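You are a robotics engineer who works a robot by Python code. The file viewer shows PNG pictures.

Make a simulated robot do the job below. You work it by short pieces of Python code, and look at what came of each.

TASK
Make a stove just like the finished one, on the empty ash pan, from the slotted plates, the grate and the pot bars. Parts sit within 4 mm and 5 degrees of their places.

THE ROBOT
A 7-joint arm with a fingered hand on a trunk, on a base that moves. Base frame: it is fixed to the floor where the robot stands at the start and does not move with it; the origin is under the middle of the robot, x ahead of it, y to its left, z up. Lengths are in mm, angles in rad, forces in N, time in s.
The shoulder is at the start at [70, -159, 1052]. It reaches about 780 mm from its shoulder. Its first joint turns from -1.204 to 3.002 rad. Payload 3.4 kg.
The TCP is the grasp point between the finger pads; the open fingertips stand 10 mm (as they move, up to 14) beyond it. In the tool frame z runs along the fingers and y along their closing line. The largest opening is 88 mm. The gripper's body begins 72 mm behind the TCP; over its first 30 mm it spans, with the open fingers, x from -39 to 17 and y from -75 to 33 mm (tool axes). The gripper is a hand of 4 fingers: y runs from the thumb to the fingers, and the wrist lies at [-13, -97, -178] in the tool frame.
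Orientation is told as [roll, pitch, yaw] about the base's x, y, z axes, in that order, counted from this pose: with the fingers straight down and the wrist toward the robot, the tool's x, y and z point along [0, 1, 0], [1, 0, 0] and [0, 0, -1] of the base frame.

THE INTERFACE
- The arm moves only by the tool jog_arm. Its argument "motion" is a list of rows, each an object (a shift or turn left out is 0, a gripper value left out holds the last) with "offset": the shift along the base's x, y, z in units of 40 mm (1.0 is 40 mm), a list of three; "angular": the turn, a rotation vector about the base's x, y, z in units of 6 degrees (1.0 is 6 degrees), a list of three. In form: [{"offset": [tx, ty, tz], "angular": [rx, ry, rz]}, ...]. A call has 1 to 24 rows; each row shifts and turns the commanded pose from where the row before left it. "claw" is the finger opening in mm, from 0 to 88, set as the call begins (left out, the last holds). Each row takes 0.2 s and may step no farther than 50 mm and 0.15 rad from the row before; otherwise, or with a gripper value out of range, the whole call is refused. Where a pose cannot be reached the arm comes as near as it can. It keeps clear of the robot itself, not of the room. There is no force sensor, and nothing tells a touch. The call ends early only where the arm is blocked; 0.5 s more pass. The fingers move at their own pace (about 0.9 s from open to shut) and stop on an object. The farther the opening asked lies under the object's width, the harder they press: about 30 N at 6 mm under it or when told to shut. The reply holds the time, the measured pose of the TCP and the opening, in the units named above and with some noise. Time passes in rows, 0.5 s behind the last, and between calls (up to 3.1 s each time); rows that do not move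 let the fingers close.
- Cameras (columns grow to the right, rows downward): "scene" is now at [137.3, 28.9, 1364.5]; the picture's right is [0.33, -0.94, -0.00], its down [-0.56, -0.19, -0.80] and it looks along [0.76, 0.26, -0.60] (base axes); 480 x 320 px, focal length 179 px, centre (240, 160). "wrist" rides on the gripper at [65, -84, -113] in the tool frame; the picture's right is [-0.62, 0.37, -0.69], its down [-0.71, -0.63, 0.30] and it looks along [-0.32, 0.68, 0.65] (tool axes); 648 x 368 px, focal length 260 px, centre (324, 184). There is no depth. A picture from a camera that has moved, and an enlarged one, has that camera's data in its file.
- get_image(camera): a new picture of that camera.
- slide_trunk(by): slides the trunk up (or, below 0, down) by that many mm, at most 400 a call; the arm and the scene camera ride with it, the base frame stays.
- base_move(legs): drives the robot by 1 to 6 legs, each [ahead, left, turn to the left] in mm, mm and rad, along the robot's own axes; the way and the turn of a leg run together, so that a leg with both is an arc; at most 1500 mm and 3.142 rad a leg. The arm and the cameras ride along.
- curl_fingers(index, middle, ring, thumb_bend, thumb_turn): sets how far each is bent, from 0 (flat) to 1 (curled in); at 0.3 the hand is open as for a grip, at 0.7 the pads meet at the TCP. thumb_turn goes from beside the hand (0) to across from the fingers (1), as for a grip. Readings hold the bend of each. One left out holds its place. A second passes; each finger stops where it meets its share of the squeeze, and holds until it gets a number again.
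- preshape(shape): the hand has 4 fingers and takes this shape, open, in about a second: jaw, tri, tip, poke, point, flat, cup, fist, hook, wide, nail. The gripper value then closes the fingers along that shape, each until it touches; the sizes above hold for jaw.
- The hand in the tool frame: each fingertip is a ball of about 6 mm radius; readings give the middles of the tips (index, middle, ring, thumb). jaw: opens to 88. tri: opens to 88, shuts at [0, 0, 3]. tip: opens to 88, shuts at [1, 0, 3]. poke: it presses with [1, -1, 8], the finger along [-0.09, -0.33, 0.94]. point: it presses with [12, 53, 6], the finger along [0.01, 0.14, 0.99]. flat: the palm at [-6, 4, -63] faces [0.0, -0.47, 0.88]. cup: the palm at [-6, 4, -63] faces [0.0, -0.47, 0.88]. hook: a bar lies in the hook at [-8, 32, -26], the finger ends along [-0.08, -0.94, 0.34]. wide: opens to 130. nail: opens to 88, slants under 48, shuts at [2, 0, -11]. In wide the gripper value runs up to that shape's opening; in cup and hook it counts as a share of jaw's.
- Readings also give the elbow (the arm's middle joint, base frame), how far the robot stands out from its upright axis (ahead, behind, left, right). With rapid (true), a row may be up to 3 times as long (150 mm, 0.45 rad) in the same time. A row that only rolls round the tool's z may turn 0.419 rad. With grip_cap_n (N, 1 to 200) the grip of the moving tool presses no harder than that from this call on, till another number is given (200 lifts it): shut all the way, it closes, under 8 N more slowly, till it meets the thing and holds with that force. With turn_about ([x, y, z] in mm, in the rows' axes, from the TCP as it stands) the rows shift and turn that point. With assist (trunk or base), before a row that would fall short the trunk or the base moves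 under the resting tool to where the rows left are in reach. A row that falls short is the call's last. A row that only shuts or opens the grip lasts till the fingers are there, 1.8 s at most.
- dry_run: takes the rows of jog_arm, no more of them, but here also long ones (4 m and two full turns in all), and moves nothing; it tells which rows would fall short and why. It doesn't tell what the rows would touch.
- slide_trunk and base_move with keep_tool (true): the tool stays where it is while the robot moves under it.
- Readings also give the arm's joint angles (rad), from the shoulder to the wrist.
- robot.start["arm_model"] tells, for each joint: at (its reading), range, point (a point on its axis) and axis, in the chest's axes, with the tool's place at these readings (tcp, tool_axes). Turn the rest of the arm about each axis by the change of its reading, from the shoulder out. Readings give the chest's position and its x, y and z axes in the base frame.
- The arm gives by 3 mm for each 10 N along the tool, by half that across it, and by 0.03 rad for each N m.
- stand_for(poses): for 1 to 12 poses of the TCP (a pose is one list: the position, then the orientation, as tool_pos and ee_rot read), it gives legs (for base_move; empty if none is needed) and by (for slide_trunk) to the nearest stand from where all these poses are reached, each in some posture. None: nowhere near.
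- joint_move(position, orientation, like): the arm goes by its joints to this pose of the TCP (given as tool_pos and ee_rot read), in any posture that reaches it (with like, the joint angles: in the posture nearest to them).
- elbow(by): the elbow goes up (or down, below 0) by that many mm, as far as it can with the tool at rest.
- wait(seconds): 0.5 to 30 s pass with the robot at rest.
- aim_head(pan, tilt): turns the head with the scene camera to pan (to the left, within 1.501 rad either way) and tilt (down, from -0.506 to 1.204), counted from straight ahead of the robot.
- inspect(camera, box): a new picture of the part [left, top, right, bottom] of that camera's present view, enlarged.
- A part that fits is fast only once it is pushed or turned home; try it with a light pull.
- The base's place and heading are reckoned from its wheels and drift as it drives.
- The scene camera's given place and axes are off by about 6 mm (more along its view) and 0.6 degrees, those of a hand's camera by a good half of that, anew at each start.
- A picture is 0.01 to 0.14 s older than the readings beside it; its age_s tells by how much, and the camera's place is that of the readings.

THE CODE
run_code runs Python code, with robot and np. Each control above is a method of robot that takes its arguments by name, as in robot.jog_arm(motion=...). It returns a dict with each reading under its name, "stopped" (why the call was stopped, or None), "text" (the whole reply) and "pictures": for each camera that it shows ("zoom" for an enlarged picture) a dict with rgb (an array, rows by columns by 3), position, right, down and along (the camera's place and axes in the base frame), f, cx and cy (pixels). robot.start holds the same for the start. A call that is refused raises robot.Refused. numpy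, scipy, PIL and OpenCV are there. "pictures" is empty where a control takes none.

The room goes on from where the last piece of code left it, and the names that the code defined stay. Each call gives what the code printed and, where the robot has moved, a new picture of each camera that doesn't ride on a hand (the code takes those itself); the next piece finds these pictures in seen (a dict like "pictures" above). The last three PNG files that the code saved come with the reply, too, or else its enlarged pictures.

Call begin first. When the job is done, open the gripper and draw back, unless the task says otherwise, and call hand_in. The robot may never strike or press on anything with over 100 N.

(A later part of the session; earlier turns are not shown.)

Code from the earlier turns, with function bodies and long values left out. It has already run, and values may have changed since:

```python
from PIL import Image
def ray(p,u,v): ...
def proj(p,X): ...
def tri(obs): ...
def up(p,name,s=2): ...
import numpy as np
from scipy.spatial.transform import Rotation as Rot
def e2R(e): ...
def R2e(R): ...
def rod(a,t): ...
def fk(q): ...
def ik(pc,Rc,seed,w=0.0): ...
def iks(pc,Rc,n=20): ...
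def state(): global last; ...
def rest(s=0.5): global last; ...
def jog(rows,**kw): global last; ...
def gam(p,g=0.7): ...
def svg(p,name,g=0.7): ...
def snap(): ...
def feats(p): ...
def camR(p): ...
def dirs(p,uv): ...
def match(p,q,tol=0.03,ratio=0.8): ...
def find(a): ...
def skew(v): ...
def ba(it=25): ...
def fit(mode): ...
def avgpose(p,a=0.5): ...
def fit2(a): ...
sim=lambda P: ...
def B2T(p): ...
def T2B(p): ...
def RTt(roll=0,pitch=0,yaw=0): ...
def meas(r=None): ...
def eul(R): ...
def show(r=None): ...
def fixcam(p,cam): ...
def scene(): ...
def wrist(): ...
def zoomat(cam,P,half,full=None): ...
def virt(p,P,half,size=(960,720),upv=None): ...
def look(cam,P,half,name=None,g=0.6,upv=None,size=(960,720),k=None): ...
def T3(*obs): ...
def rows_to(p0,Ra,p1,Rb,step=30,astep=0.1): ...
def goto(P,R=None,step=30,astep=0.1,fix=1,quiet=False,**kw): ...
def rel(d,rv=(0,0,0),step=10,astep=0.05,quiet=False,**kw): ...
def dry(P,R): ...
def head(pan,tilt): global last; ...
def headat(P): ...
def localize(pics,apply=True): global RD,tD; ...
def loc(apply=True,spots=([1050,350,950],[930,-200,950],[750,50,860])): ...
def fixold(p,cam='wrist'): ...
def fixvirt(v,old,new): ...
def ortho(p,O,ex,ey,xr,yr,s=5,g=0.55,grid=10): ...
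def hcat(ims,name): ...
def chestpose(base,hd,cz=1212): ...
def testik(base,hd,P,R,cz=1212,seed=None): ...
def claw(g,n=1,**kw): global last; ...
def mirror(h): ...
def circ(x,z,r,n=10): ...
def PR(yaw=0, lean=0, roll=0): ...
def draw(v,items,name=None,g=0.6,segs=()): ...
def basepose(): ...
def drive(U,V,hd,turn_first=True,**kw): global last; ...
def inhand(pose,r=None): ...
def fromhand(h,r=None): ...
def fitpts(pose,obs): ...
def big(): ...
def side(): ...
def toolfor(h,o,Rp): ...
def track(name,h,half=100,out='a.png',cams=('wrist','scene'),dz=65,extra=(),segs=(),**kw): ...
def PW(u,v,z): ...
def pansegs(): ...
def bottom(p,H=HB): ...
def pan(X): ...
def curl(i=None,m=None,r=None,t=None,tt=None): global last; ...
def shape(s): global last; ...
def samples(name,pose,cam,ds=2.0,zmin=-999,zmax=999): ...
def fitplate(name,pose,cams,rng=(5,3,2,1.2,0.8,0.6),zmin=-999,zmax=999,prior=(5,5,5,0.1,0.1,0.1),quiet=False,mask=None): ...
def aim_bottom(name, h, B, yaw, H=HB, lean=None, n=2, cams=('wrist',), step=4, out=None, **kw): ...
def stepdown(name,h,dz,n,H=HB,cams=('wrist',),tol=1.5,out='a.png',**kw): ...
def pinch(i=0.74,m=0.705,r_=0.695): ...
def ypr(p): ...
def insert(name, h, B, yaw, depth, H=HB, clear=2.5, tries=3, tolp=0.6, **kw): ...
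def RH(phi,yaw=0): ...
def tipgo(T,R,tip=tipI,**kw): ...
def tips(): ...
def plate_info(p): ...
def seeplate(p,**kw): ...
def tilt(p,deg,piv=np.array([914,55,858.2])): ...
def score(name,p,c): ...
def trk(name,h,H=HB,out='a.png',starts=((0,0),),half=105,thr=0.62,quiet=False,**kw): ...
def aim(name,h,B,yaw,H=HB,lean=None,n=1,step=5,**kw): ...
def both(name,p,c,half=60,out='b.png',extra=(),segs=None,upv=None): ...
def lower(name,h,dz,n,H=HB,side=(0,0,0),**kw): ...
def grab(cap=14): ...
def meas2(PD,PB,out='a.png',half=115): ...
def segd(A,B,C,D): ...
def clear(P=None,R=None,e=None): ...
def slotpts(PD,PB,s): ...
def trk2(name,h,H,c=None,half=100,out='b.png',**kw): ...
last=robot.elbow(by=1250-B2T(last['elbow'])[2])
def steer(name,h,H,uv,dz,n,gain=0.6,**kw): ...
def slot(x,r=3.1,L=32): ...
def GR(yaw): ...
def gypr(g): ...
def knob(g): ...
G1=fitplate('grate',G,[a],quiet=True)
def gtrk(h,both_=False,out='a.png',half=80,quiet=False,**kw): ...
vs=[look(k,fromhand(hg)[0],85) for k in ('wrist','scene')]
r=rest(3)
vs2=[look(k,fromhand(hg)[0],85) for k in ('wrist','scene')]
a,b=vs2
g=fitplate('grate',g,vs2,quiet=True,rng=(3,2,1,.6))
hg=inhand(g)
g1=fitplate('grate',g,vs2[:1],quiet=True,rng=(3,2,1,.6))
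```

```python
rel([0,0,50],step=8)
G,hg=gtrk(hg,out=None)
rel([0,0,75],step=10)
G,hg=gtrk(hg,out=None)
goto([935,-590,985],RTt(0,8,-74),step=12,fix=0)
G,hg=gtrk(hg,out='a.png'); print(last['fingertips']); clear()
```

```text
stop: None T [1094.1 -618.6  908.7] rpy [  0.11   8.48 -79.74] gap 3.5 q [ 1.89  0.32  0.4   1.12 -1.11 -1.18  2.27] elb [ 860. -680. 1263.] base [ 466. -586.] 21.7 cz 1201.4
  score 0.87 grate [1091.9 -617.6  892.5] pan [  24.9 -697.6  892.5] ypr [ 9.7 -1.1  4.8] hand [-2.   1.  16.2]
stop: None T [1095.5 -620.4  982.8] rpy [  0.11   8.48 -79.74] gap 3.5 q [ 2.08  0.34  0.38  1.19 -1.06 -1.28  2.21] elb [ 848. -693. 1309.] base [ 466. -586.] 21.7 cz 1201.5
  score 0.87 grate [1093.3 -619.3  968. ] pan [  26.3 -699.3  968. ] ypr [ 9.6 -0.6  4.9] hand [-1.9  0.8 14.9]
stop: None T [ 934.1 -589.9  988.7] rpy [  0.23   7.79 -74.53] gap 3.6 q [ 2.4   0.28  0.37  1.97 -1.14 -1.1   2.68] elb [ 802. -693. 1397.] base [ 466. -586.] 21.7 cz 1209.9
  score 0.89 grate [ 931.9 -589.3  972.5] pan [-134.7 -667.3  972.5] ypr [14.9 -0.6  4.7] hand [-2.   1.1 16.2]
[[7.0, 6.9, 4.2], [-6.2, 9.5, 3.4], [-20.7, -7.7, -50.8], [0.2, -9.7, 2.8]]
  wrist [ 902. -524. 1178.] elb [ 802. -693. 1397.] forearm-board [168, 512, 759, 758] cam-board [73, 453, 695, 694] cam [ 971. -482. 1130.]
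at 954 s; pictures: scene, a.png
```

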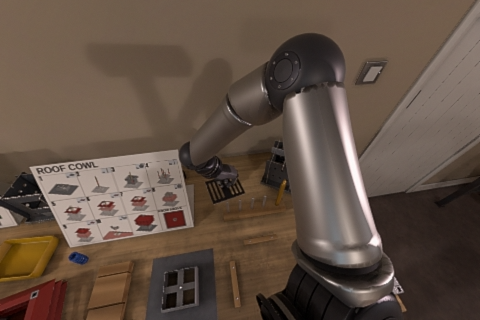

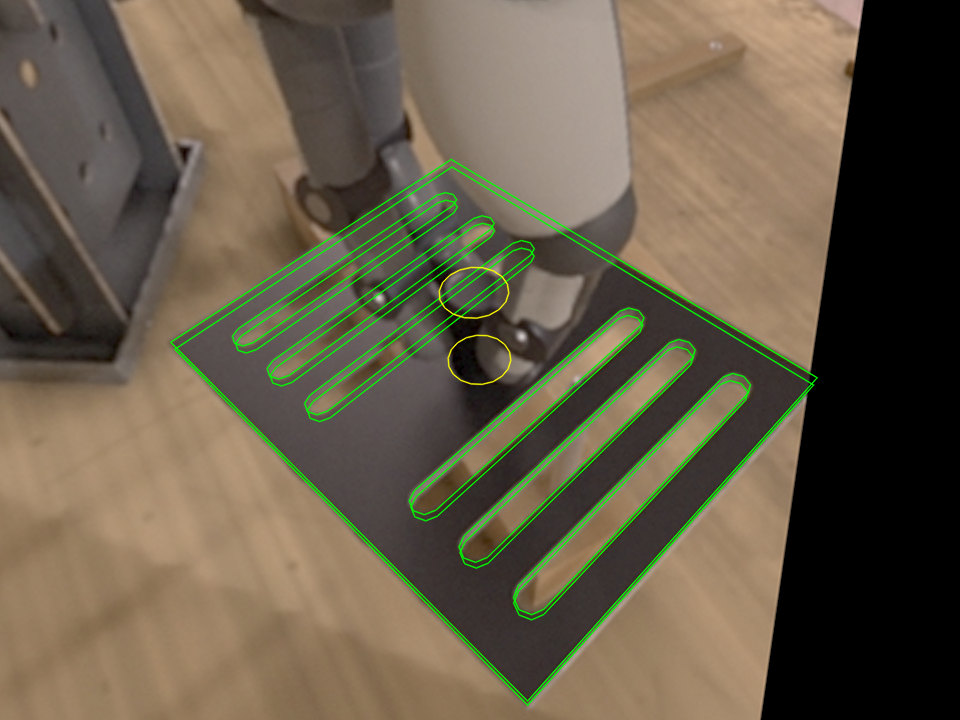

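```python
drive(310,-586,21.7); G,hg=gtrk(hg,out=None)
drive(310,80,21.7); G,hg=gtrk(hg,out='a.png')
headat(PW(0,0,900)); loc(); show(); print(last['fingertips'])
```

```text
stop: None T [ 783.4 -592.   985.9] rpy [  0.11   7.79 -74.64] gap 3.4 q [ 2.4   0.28  0.37  1.97 -1.14 -1.1   2.68] elb [ 648. -695. 1393.] base [ 310. -589.] 21.7 cz 1210.3
  score 0.89 grate [ 781.5 -591.5  970.4] pan [-285.2 -667.7  970.4] ypr [14.9 -0.7  5. ] hand [-1.8  1.1 15.5]
stop: None T [777.7  67.5 988.5] rpy [  0.17   7.62 -74.82] gap 3.4 q [ 2.4   0.28  0.37  1.97 -1.14 -1.1   2.68] elb [ 645.  -36. 1393.] base [305.  74.] 21.5 cz 1210.6
  score 0.88 grate [775.4  68.1 972.8] pan [-283.2   -8.   972.8] ypr [14.5 -0.2  5. ] hand [-2.2  0.9 15.8]
localize: dyaw -0.09 deg, d -0.0 -0.2; inliers 349 of 588, med 0.36
stop: None T [779.2  66.9 987.9] rpy [  0.17   7.73 -74.91] gap 3.4 q [ 2.4   0.28  0.37  1.97 -1.14 -1.1   2.68] elb [ 645.  -36. 1393.] base [305.  75.] 21.4 cz 1210.8
[[7.0, 6.9, 4.2], [-6.2, 9.5, 3.4], [-20.7, -7.7, -50.8], [0.2, -9.7, 2.8]]
at 962 s; pictures: scene, a.png
```

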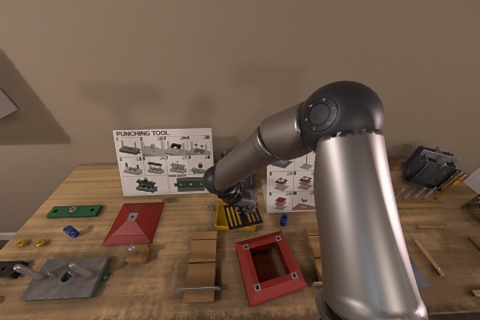

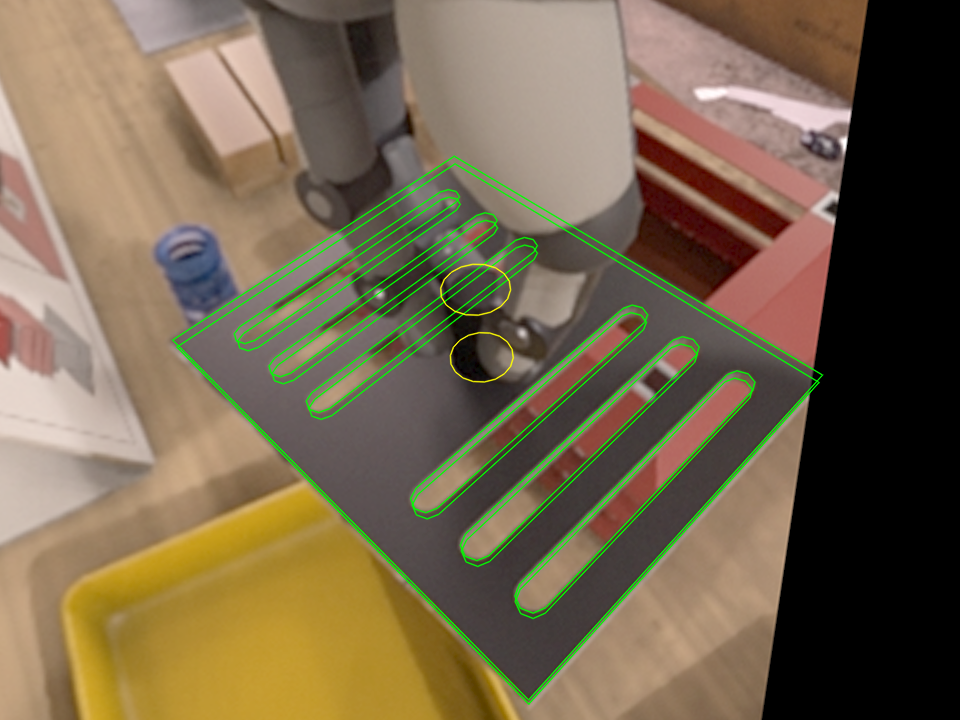

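```python
rel([0,0,25],step=8,quiet=True)
drive(468,80,21.5); headat(PW(0,0,900)); loc(); G,hg=gtrk(hg,out=None)
def gaim(h,B,yaw,step=5,**kw):
    g=fromhand(h); p,R=meas(); dy=np.radians(yaw-gypr(g)[0]); Rz=Rot.from_rotvec([0,0,dy]).as_matrix()
    Rn=Rz@R; return goto(np.array(B)-Rn@h[0],Rn,step=step,astep=0.035,fix=0,**kw)
gaim(hg,PW(0,-8,996),0.3,step=10); rest(0.5); clear()
G,hg=gtrk(hg,True,'b.png',half=115)
v=look('scene',PW(40,60,1080),130,'a.png')
```

```text
stop: None T [ 939.9   69.  1014. ] rpy [  0.17   7.73 -75.02] gap 3.4 q [ 2.48  0.3   0.38  1.97 -1.1  -1.15  2.63] elb [ 792.  -39. 1408.] base [468.  79.] 21.5 cz 1210.9
localize: dyaw -0.02 deg, d 1.4 -0.7; inliers 489 of 837, med 0.42
  score 0.87 grate [939.9  70.3 998. ] pan [-118.7   -7.8  998. ] ypr [14.3 -0.2  5.1] hand [-1.8  0.1 16. ]
stop: None T [1061.4   69.2 1010.5] rpy [  0.46   7.96 -88.97] gap 3.3 q [ 2.18  0.25  0.36  1.32 -0.94 -1.33  2.42] elb [ 838.  -11. 1343.] base [469.  78.] 21.4 cz 1209.2
  wrist [1045.  140. 1200.] elb [ 838.  -11. 1343.] forearm-board [203, 203, 154, 154] cam-board [208, 208, 72, 72] cam [1123.  164. 1152.]
  score 0.79 grate [1059.3   70.5  995.6] pan [  0.7  -9.1 995.6] ypr [ 0.6 -0.5  5.7] hand [-2.2  0.9 14.8]
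at 970 s; pictures: scene, b.png, a.png
```

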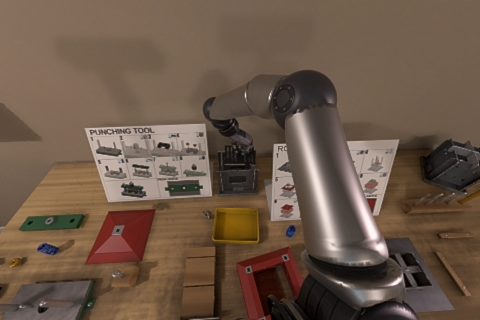

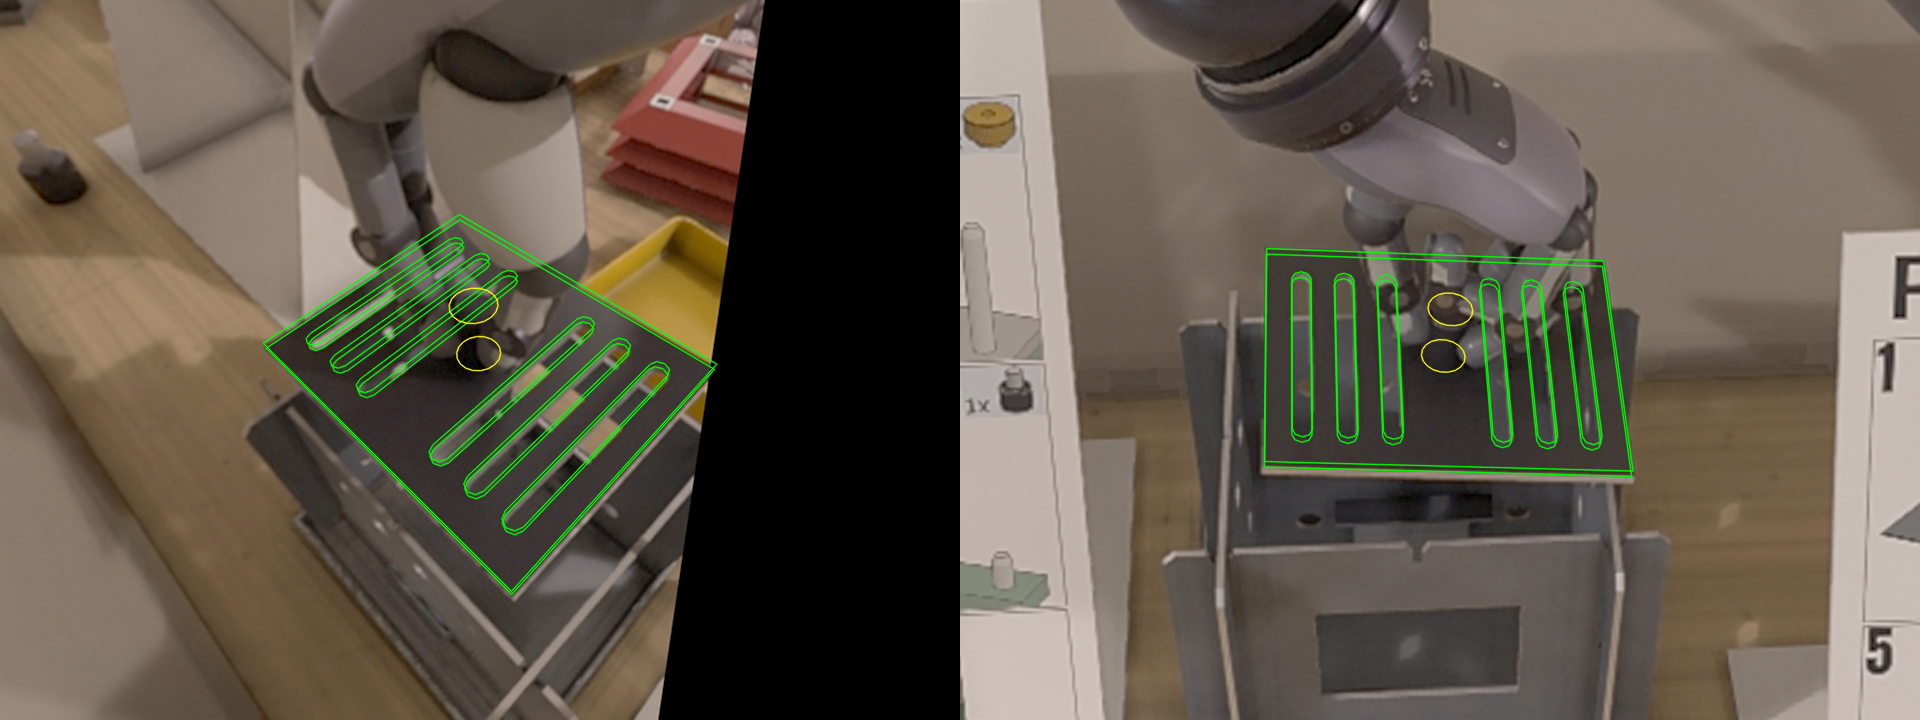

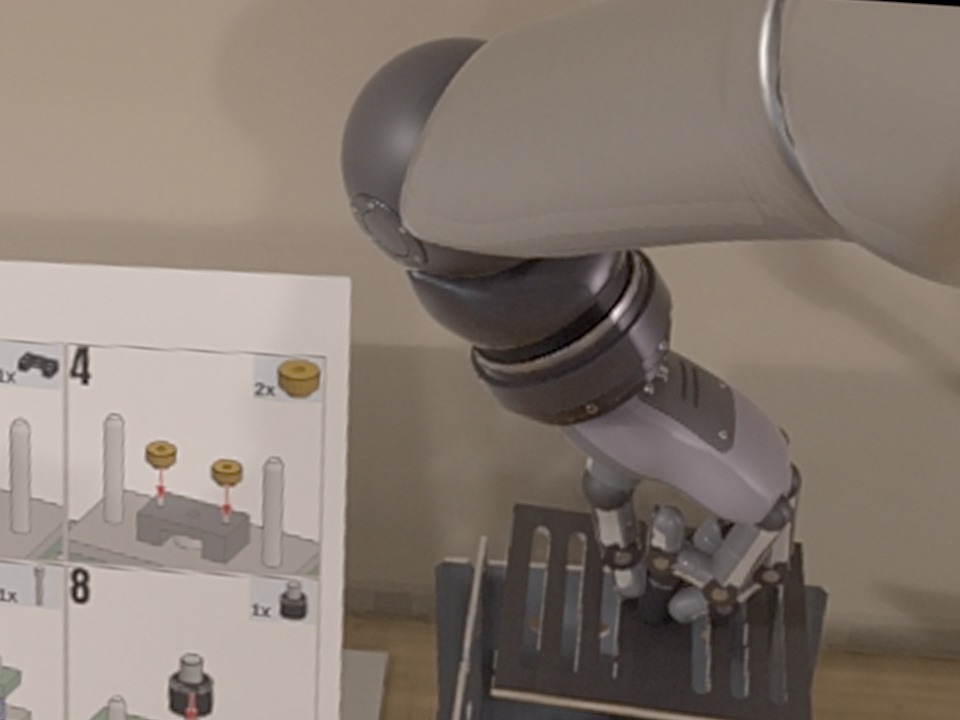

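```python
def boxsegs(z=964.5,c=(-0.2,0.8),col=(0,255,255)):
    return [([PW(c[0]+u,c[1]+v-0.015*u,z) for u,v in [(-48.7,-60.2),(48.7,-60.2),(48.7,60.2),(-48.7,60.2),(-48.7,-60.2)]],col)]
gaim(hg,PW(-0.2,0.8,977),0.3,step=4); rest(0.5); clear()
G,hg=gtrk(hg,True,None,half=90)
vs=[look(k,PW(0,0,965),90) for k in ('wrist','scene')]
hcat([draw(v,[('grate',G,(0,255,0))],segs=boxsegs()) for v in vs],'b.png')
```

```text
stop: None T [1060.6   80.5  994.5] rpy [  0.23   7.62 -89.2 ] gap 3.3 q [ 2.12  0.24  0.39  1.28 -0.96 -1.34  2.46] elb [ 847.   -5. 1329.] base [469.  78.] 21.4 cz 1208.9
  wrist [1046.  153. 1184.] elb [ 847.   -5. 1329.] forearm-board [200, 200, 138, 138] cam-board [214, 214, 52, 52] cam [1124.  176. 1135.]
  score 0.77 grate [1058.4   81.1  978.8] pan [ -0.    1.5 978.8] ypr [ 0.1 -1.   4.3] hand [-2.1  1.5 15.5]
at 972 s; pictures: scene, b.png
```

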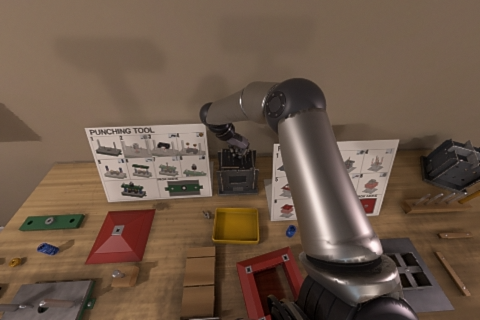

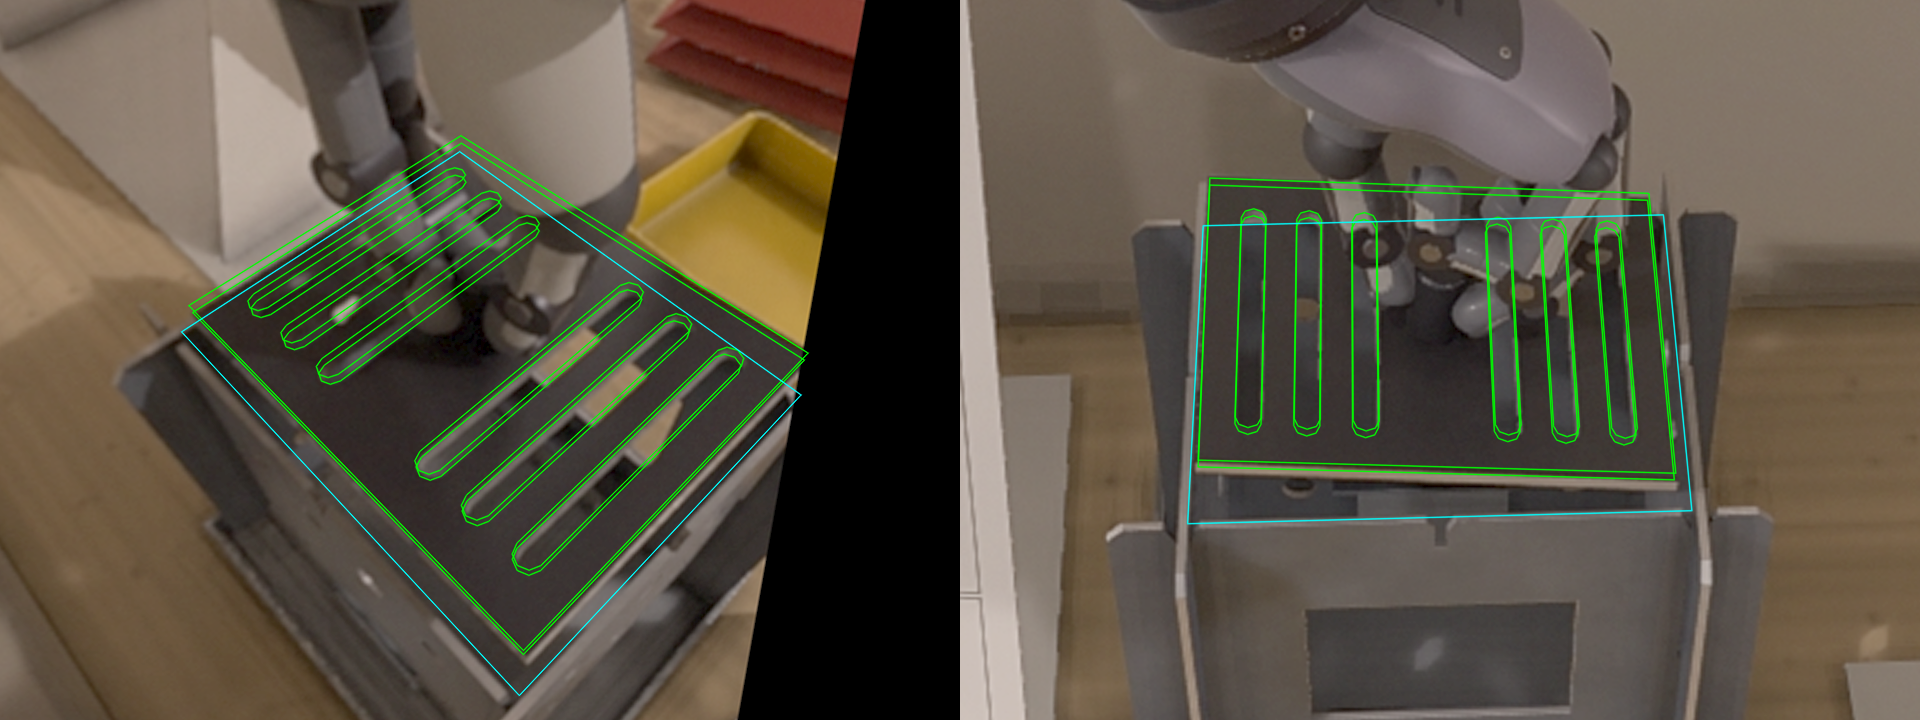

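```python
def glower(h,dz,n,uv=(-0.2,0.5),gain=0.5):
    g=fromhand(h)
    for k in range(n):
        e=PW(uv[0],uv[1],0)-g[0]; e[2]=0; e=np.clip(gain*e,-1,1); z0=g[0][2]; a0=gypr(g)
        rel(e+[0,0,-dz],step=2.5,quiet=True); g,h2=gtrk(h,out=None,quiet=True); 
        print('   grate',pan(g[0]),'ypr',gypr(g).round(1),'hand',h2[0].round(1),'tcp',pan(meas()[0])); h=h2
        if z0-g[0][2]<dz*0.35 or np.abs(gypr(g)-a0).max()>2.5: print('   touched?'); break
    return g,h
G,hg=glower(hg,5,6)
clear()
vs=[look(k,PW(0,0,950),90) for k in ('wrist','scene')]
hcat([draw(v,[('grate',G,(0,255,0))],segs=boxsegs()) for v in vs],'b.png')
```

```text
grate [  0.5   0.9 972.6] ypr [ 0.6 -1.5  4.6] hand [-2.3  0.3 14.6] tcp [  2.7  -0.7 987.1]
   grate [ -0.6   1.9 970. ] ypr [ 0.4 -3.3  4.4] hand [-2.3  0.6 12.6] tcp [  1.6   0.9 982.5]
   grate [ -0.8  -0.1 965.7] ypr [ 0.3 -0.6  0.3] hand [-2.   0.6 12.6] tcp [  1.2  -1.2 978.3]
   touched?
  wrist [1045.  151. 1168.] elb [ 847.   -0. 1323.] forearm-board [191, 191, 128, 128] cam-board [210, 210, 40, 40] cam [1123.  173. 1119.]
at 974 s; pictures: scene, b.png
```

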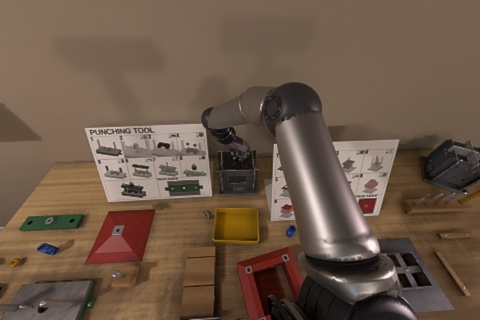

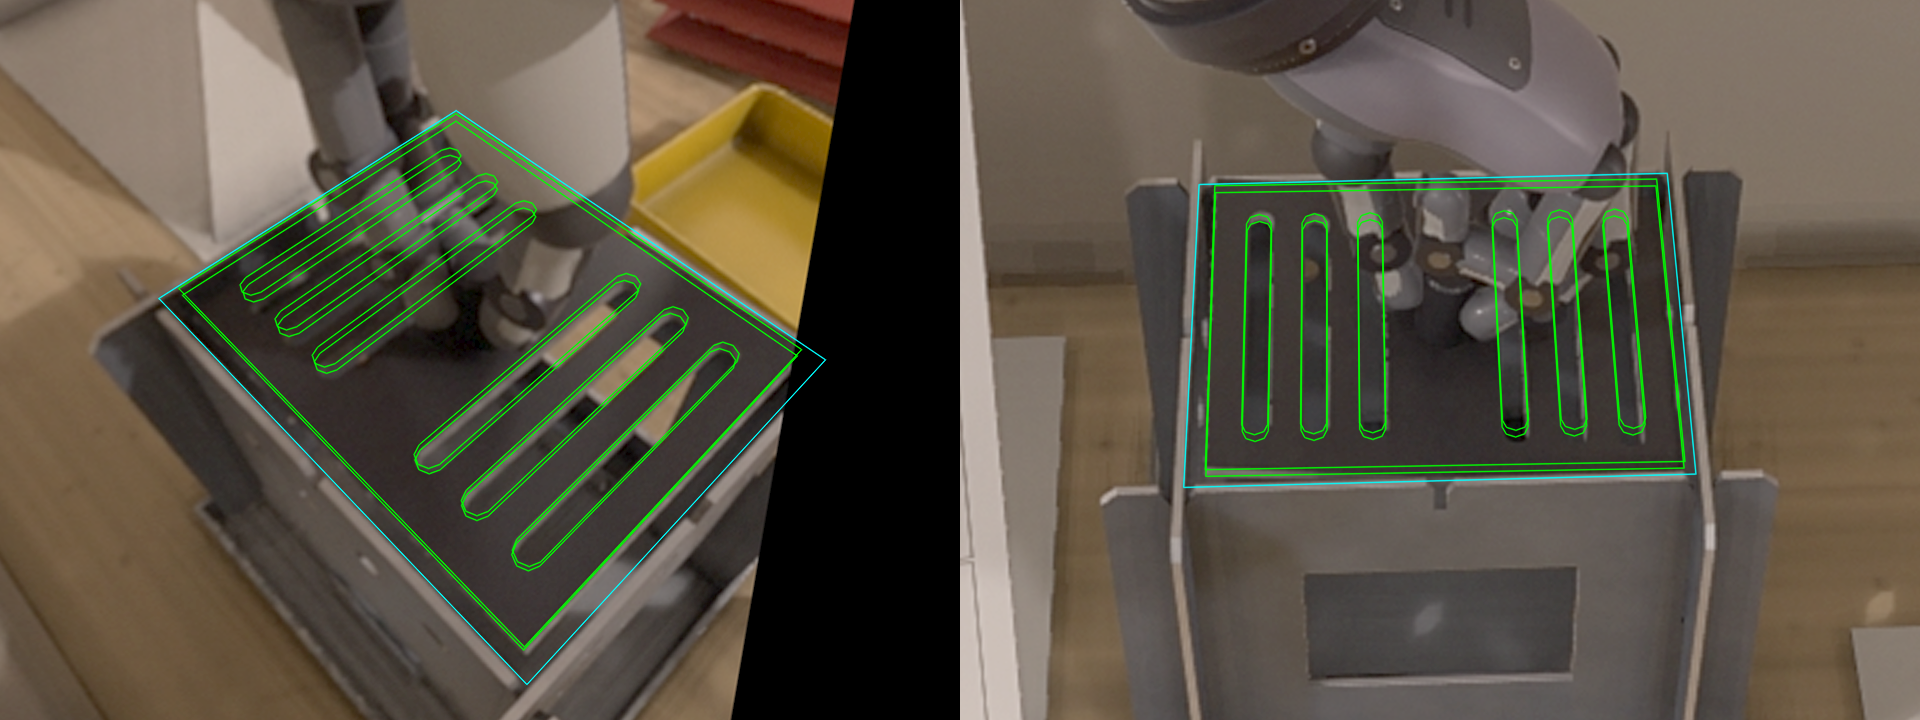

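```python
Rg=Rot.from_euler('ZYX',[0.3,-0.7,5.0],degrees=True).as_matrix()@GR(0)
hg0=(np.array([-2,1,15.6]),RTt(0.23,7.62,-89.2).T@Rg)
G0=fromhand(hg0); print(pan(G0[0]),gypr(G0), last['fingertips'])
vs=[look(k,PW(0,0,962),75) for k in ('wrist','scene')]
hcat([draw(v,[('grate',G0,(0,255,0))],g=0.45) for v in vs],'b.png')
hcat([draw(v,[],g=0.45) for v in vs],'c.png')
```

```text
[ -0.8  -0.2 962.7] [ 0.304 -0.699  5.   ] [[7.0, 6.9, 4.2], [-6.2, 9.5, 3.4], [-20.7, -7.7, -50.8], [0.2, -9.7, 2.8]]
at 974 s; pictures: b.png, c.png
```

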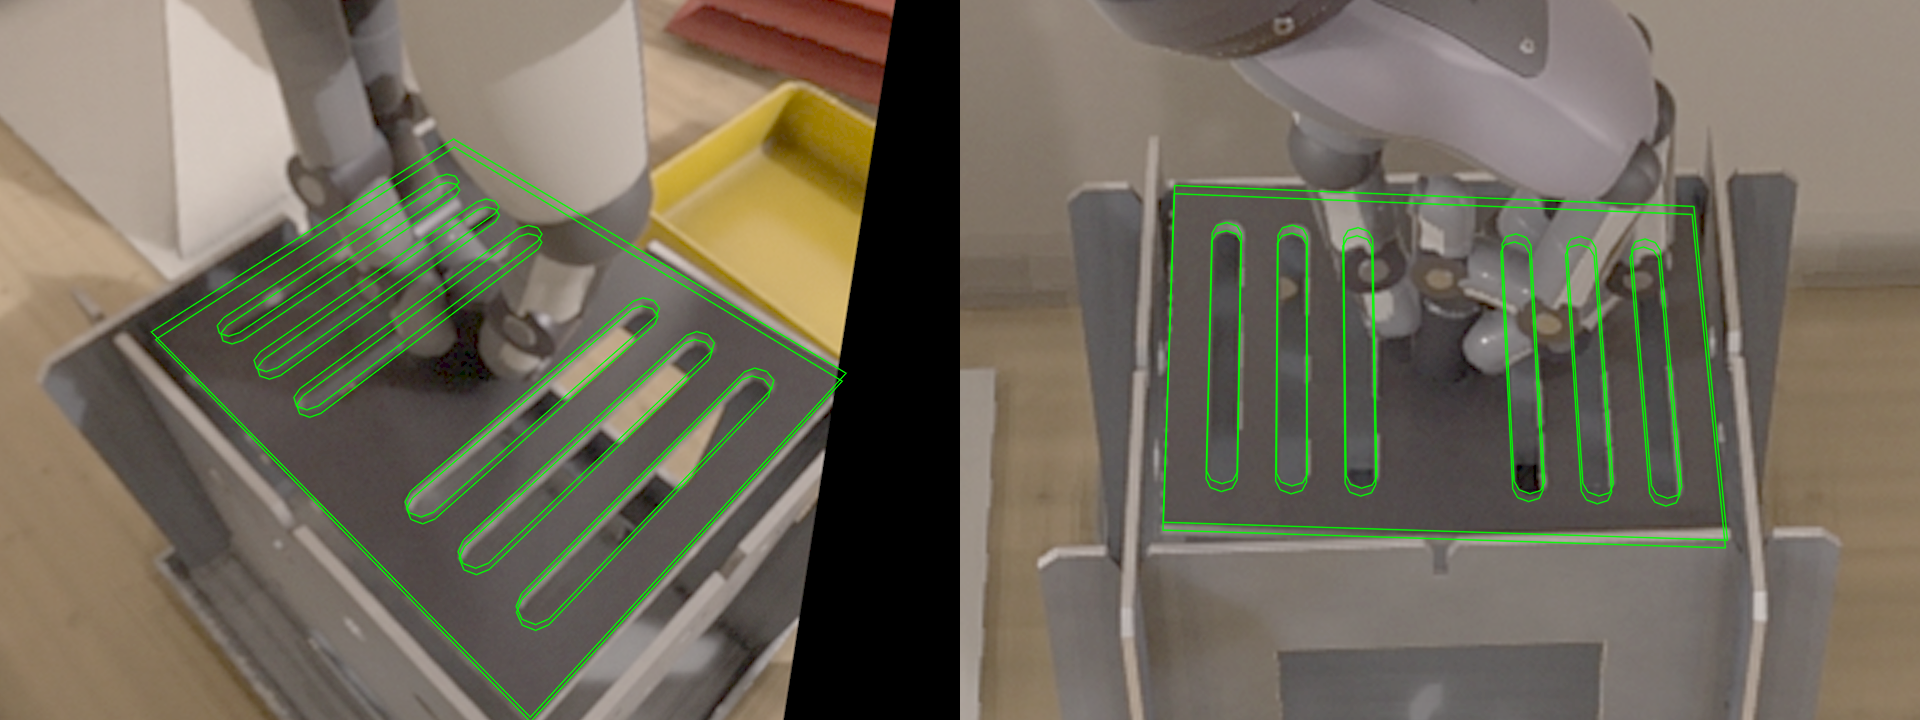

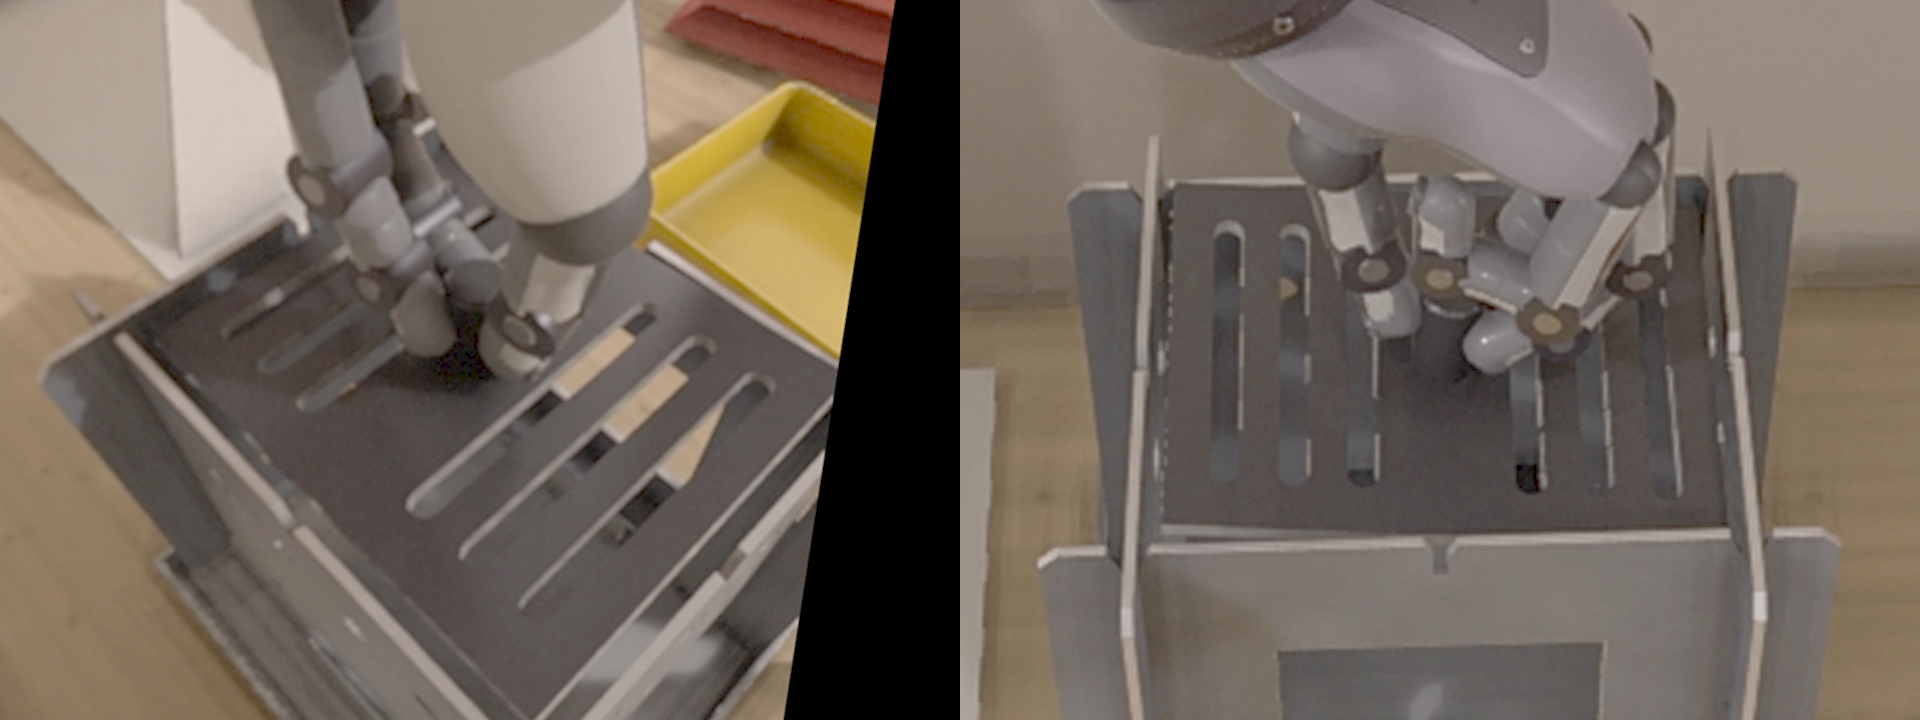

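```python
def gdown(dz,n,uv=(-0.2,0.3),gain=0.5):
    for k in range(n):
        g=fromhand(hg0); e=PW(uv[0],uv[1],0)-g[0]; e[2]=0; e=np.clip(gain*e,-1,1)
        rel(e+[0,0,-dz],step=2.5,quiet=True); g=fromhand(hg0); print('   grate',pan(g[0]),gypr(g).round(1),last['stopped'],last['fingertips'])
    return g
G0=gdown(10,4); clear()
vs=[look(k,G0[0]+[0,0,15],85) for k in ('wrist','scene')]
hcat([draw(v,[('grate',G0,(0,255,0))],g=0.45) for v in vs],'b.png')
v=look('scene',PW(40,70,1040),130,'a.png')
```

```text
grate [  0.7   0.8 951.4] [ 0.3 -0.7  5. ] None [[7.0, 6.9, 4.2], [-6.2, 9.5, 3.4], [-20.7, -7.7, -50.8], [0.2, -9.7, 2.8]]
   grate [ -2.8  -1.3 941. ] [ 0.3 -0.7  5. ] None [[7.0, 6.9, 4.2], [-6.2, 9.5, 3.4], [-20.7, -7.7, -50.8], [0.2, -9.7, 2.8]]
   grate [ -0.6   0.7 930.9] [ 0.3 -0.7  5. ] None [[7.0, 6.9, 4.2], [-6.2, 9.5, 3.4], [-20.7, -7.7, -50.8], [0.2, -9.7, 2.8]]
   grate [  0.1  -0.  920.5] [ 0.3 -0.7  5. ] None [[7.0, 6.9, 4.2], [-6.2, 9.5, 3.4], [-20.7, -7.7, -50.8], [0.2, -9.7, 2.8]]
  wrist [1046.  151. 1125.] elb [ 855.    6. 1300.] forearm-board [171, 171, 105, 105] cam-board [212, 212, 23, 19] cam [1124.  174. 1077.]
at 980 s; pictures: scene, b.png, a.png
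```

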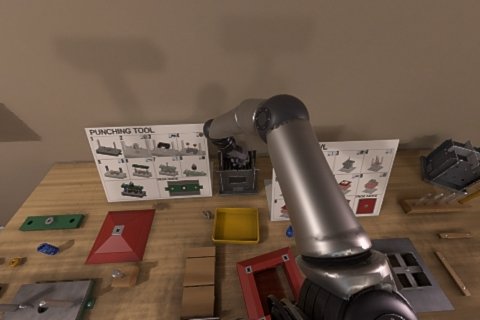

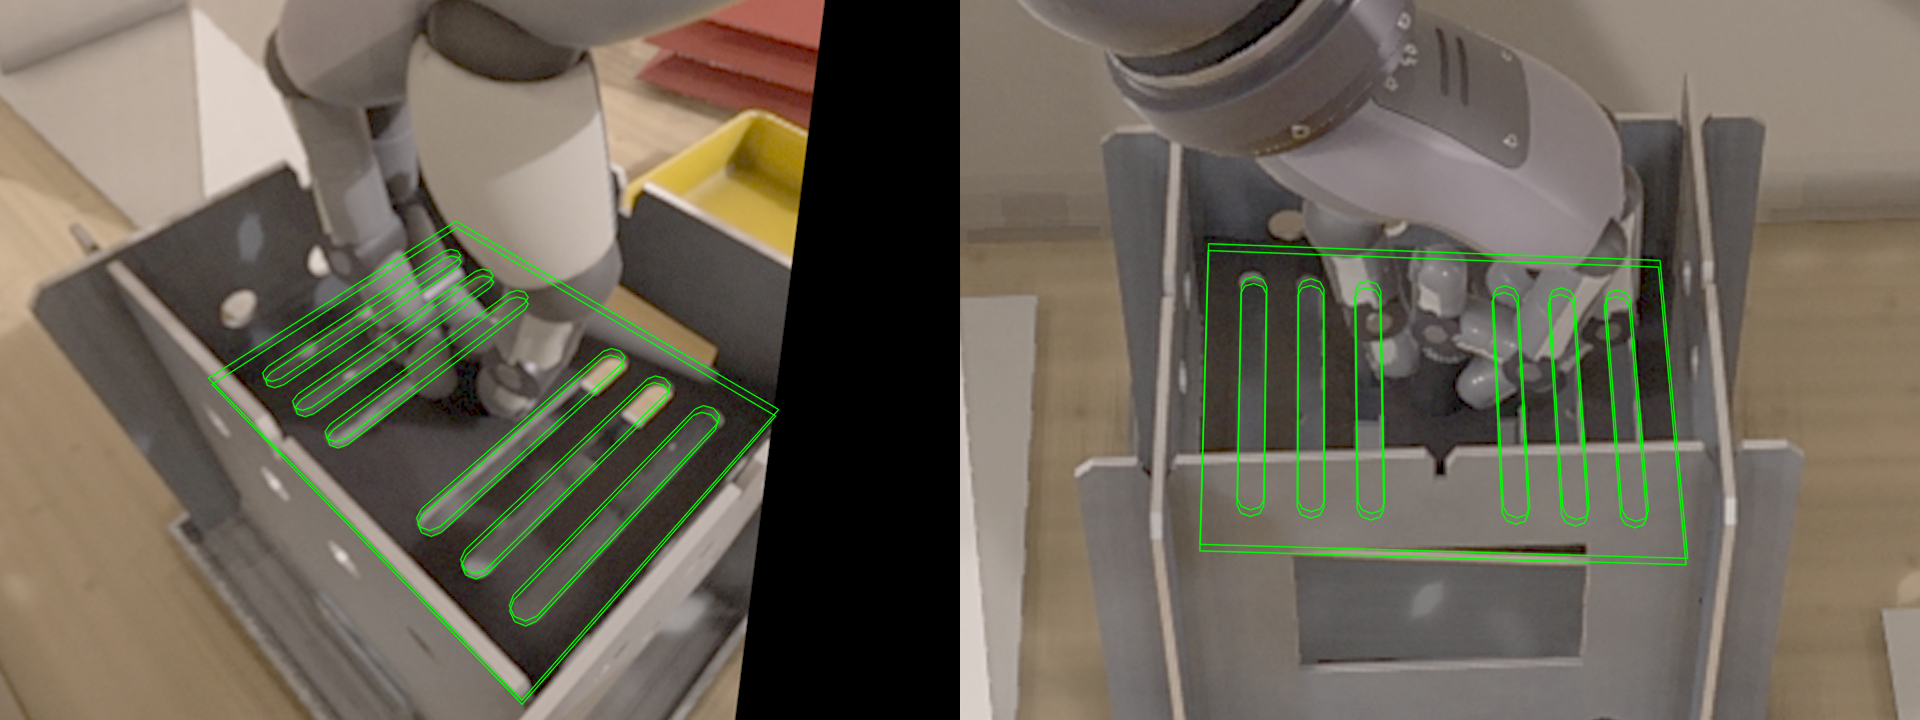

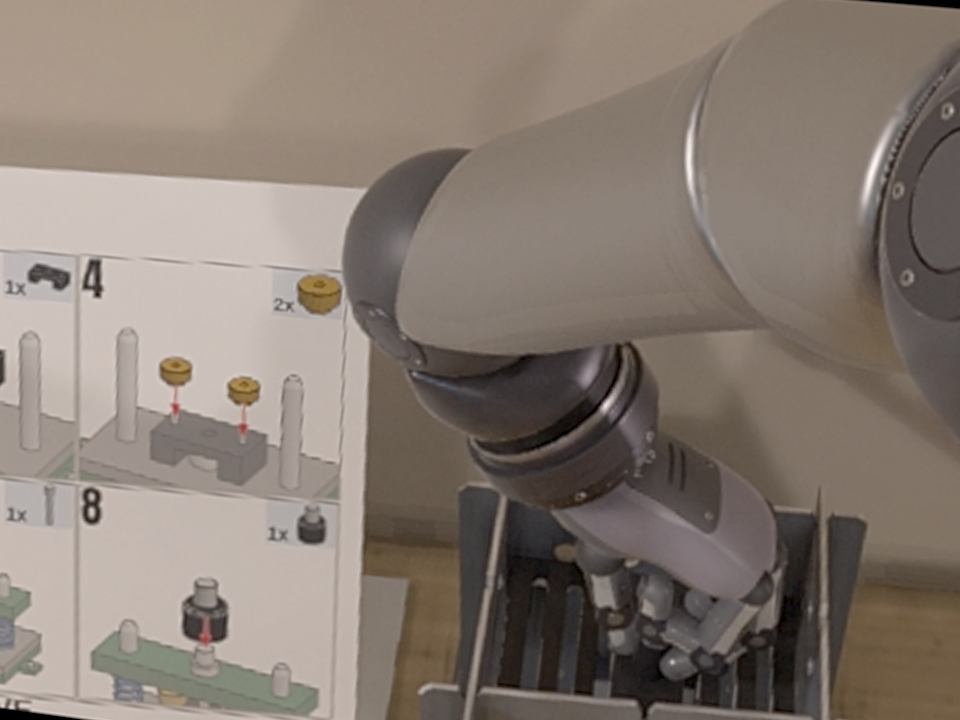

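```python
G0=gdown(10,4); clear()
vs=[look(k,G0[0]+[0,0,40],95) for k in ('wrist','scene')]
hcat([draw(v,[('grate',G0,(0,255,0))],g=0.45) for v in vs],'b.png')
v=look('scene',PW(40,70,1000),130,'a.png'); show()
```

```text
grate [  0.9   1.7 911.6] [ 0.3 -0.7  5. ] None [[7.0, 6.9, 4.2], [-6.2, 9.5, 3.4], [-20.7, -7.7, -50.8], [0.2, -9.7, 2.8]]
   grate [ -1.1  -0.4 902.2] [ 0.3 -0.7  5. ] None [[7.0, 6.9, 4.2], [-6.2, 9.5, 3.4], [-20.7, -7.7, -50.8], [0.2, -9.7, 2.8]]
   grate [ -0.8   0.8 891.1] [ 0.3 -0.7  5. ] None [[7.0, 6.9, 4.2], [-6.2, 9.5, 3.4], [-20.7, -7.7, -50.8], [0.2, -9.7, 2.8]]
   grate [ -0.2   0.8 881.7] [ 0.3 -0.7  5. ] None [[7.0, 6.9, 4.2], [-6.2, 9.5, 3.4], [-20.7, -7.7, -50.8], [0.2, -9.7, 2.8]]
  wrist [1046.  152. 1087.] elb [ 862.   11. 1273.] forearm-board [156, 156, 97, 88] cam-board [221, 221, 51, 22] cam [1123.  174. 1038.]
stop: None T [1060.3   79.3  897.3] rpy [  0.23   7.62 -89.2 ] gap 3.3 q [ 1.89  0.2   0.36  1.19 -0.99 -1.19  2.51] elb [ 862.   11. 1273.] base [469.  78.] 21.4 cz 1209.8
at 985 s; pictures: scene, b.png, a.png
```

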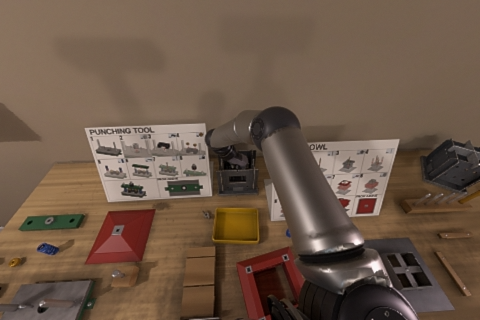

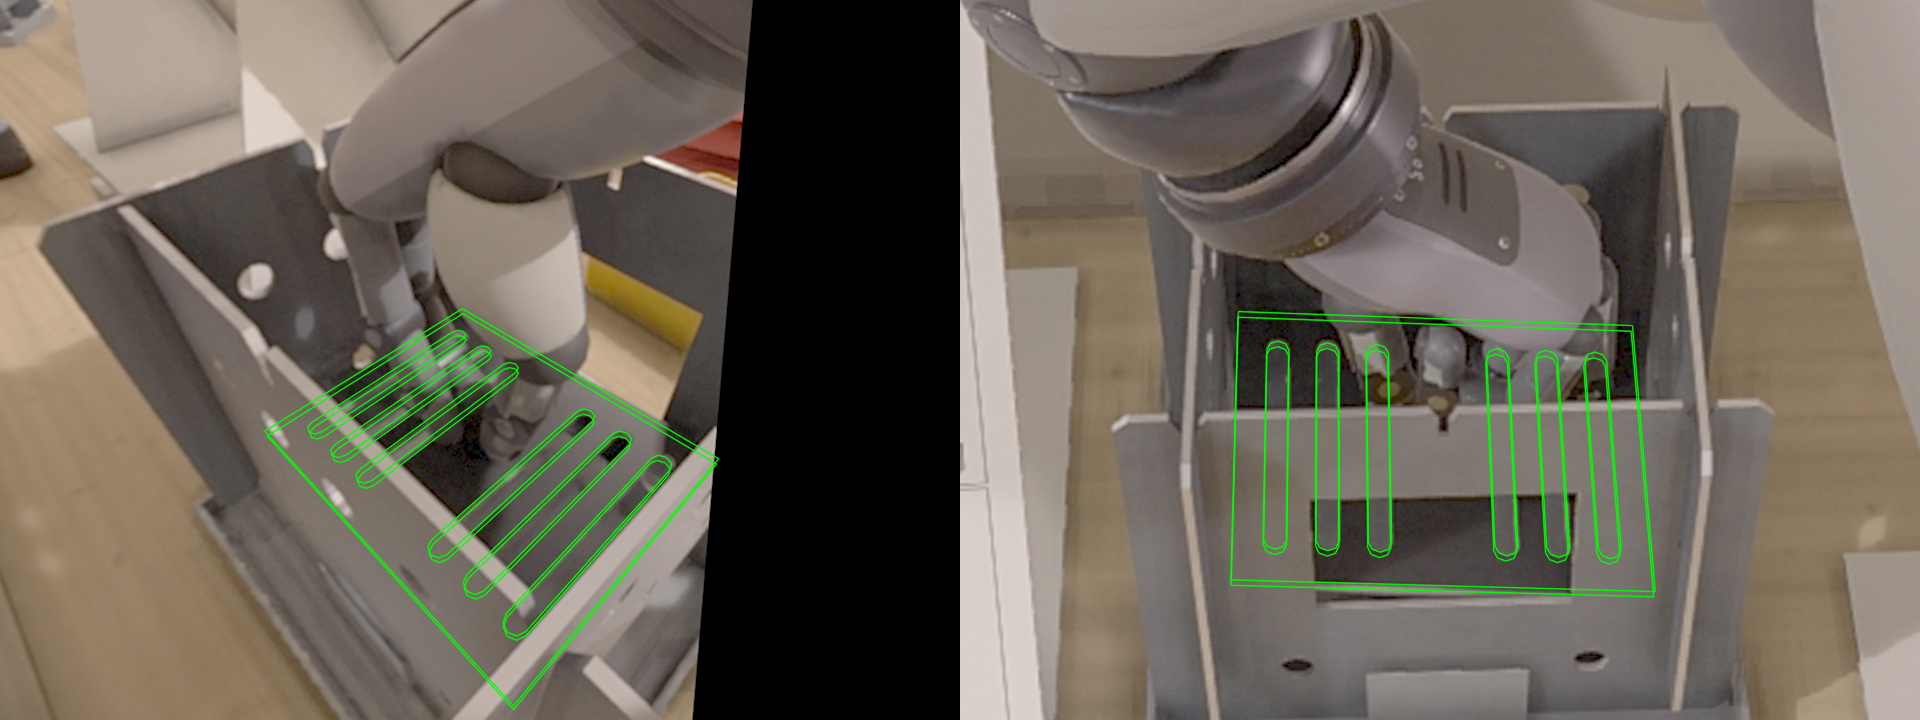

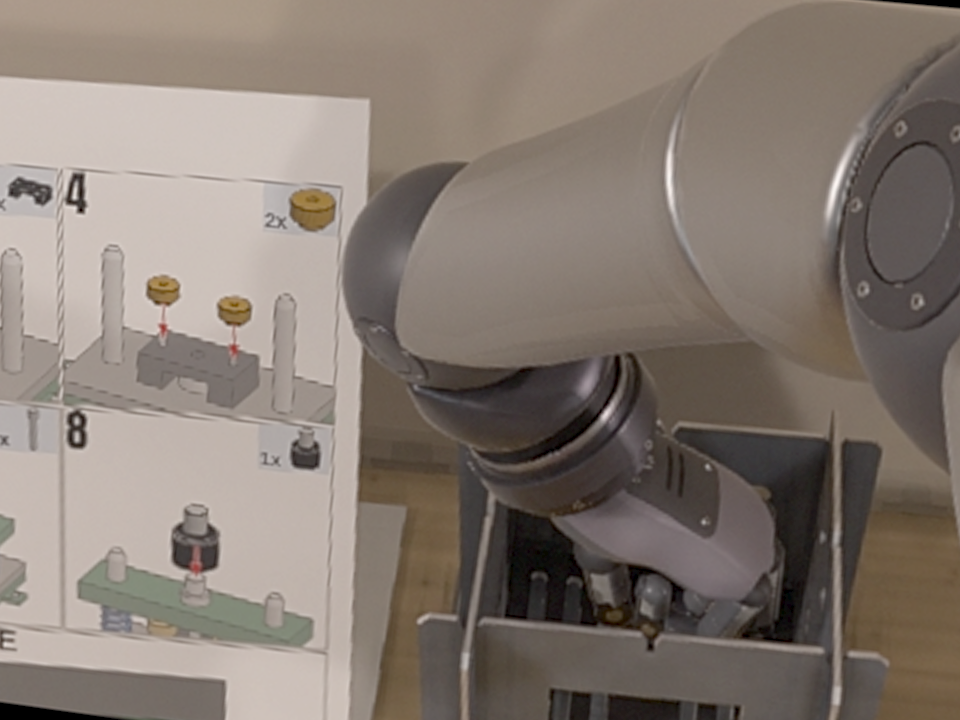

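```python
ims=[]
for k in range(5):
    G0=gdown(3,1)
    v=look('wrist',G0[0]+[0,20,0],50,size=(640,480)); ims.append(draw(v,[('grate',G0,(0,255,0))],g=0.35))
    if G0[0][2]<868: break
W=Image.new('RGB',(1920,960))
for i,im in enumerate(ims): W.paste(im,((i%3)*640,(i//3)*480))
W.paste(draw(look('scene',PW(-20,0,890),55,size=(640,480)),[],g=0.35),(1280,480))
W.save('b.png'); show()
```

```text
grate [  1.6   1.6 879. ] [ 0.3 -0.7  5. ] None [[7.0, 6.9, 4.2], [-6.2, 9.5, 3.4], [-20.7, -7.7, -50.8], [0.2, -9.7, 2.8]]
   grate [  0.9   0.6 874. ] [ 0.3 -0.7  5. ] None [[7.0, 6.9, 4.2], [-6.2, 9.5, 3.4], [-20.7, -7.7, -50.8], [0.2, -9.7, 2.8]]
   grate [ -1.   -2.4 872.9] [ 0.3 -0.7  5. ] None [[7.0, 6.9, 4.2], [-6.2, 9.5, 3.4], [-20.7, -7.7, -50.8], [0.2, -9.7, 2.8]]
   grate [ -0.8   0.6 870.4] [ 0.3 -0.7  5. ] None [[7.0, 6.9, 4.2], [-6.2, 9.5, 3.4], [-20.7, -7.7, -50.8], [0.2, -9.7, 2.8]]
   grate [ -1.5  -0.3 867.6] [ 0.3 -0.7  5. ] None [[6.9, 4.9, 4.1], [-6.2, 9.5, 3.4], [-20.7, -7.7, -50.8], [0.2, -9.7, 2.8]]
stop: None T [1059.    78.2  883.2] rpy [  0.23   7.62 -89.2 ] gap 3.3 q [ 1.86  0.19  0.35  1.16 -0.99 -1.17  2.51] elb [ 863.   13. 1260.] base [469.  78.] 21.4 cz 1209.8
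at 989 s; pictures: scene, b.png
```

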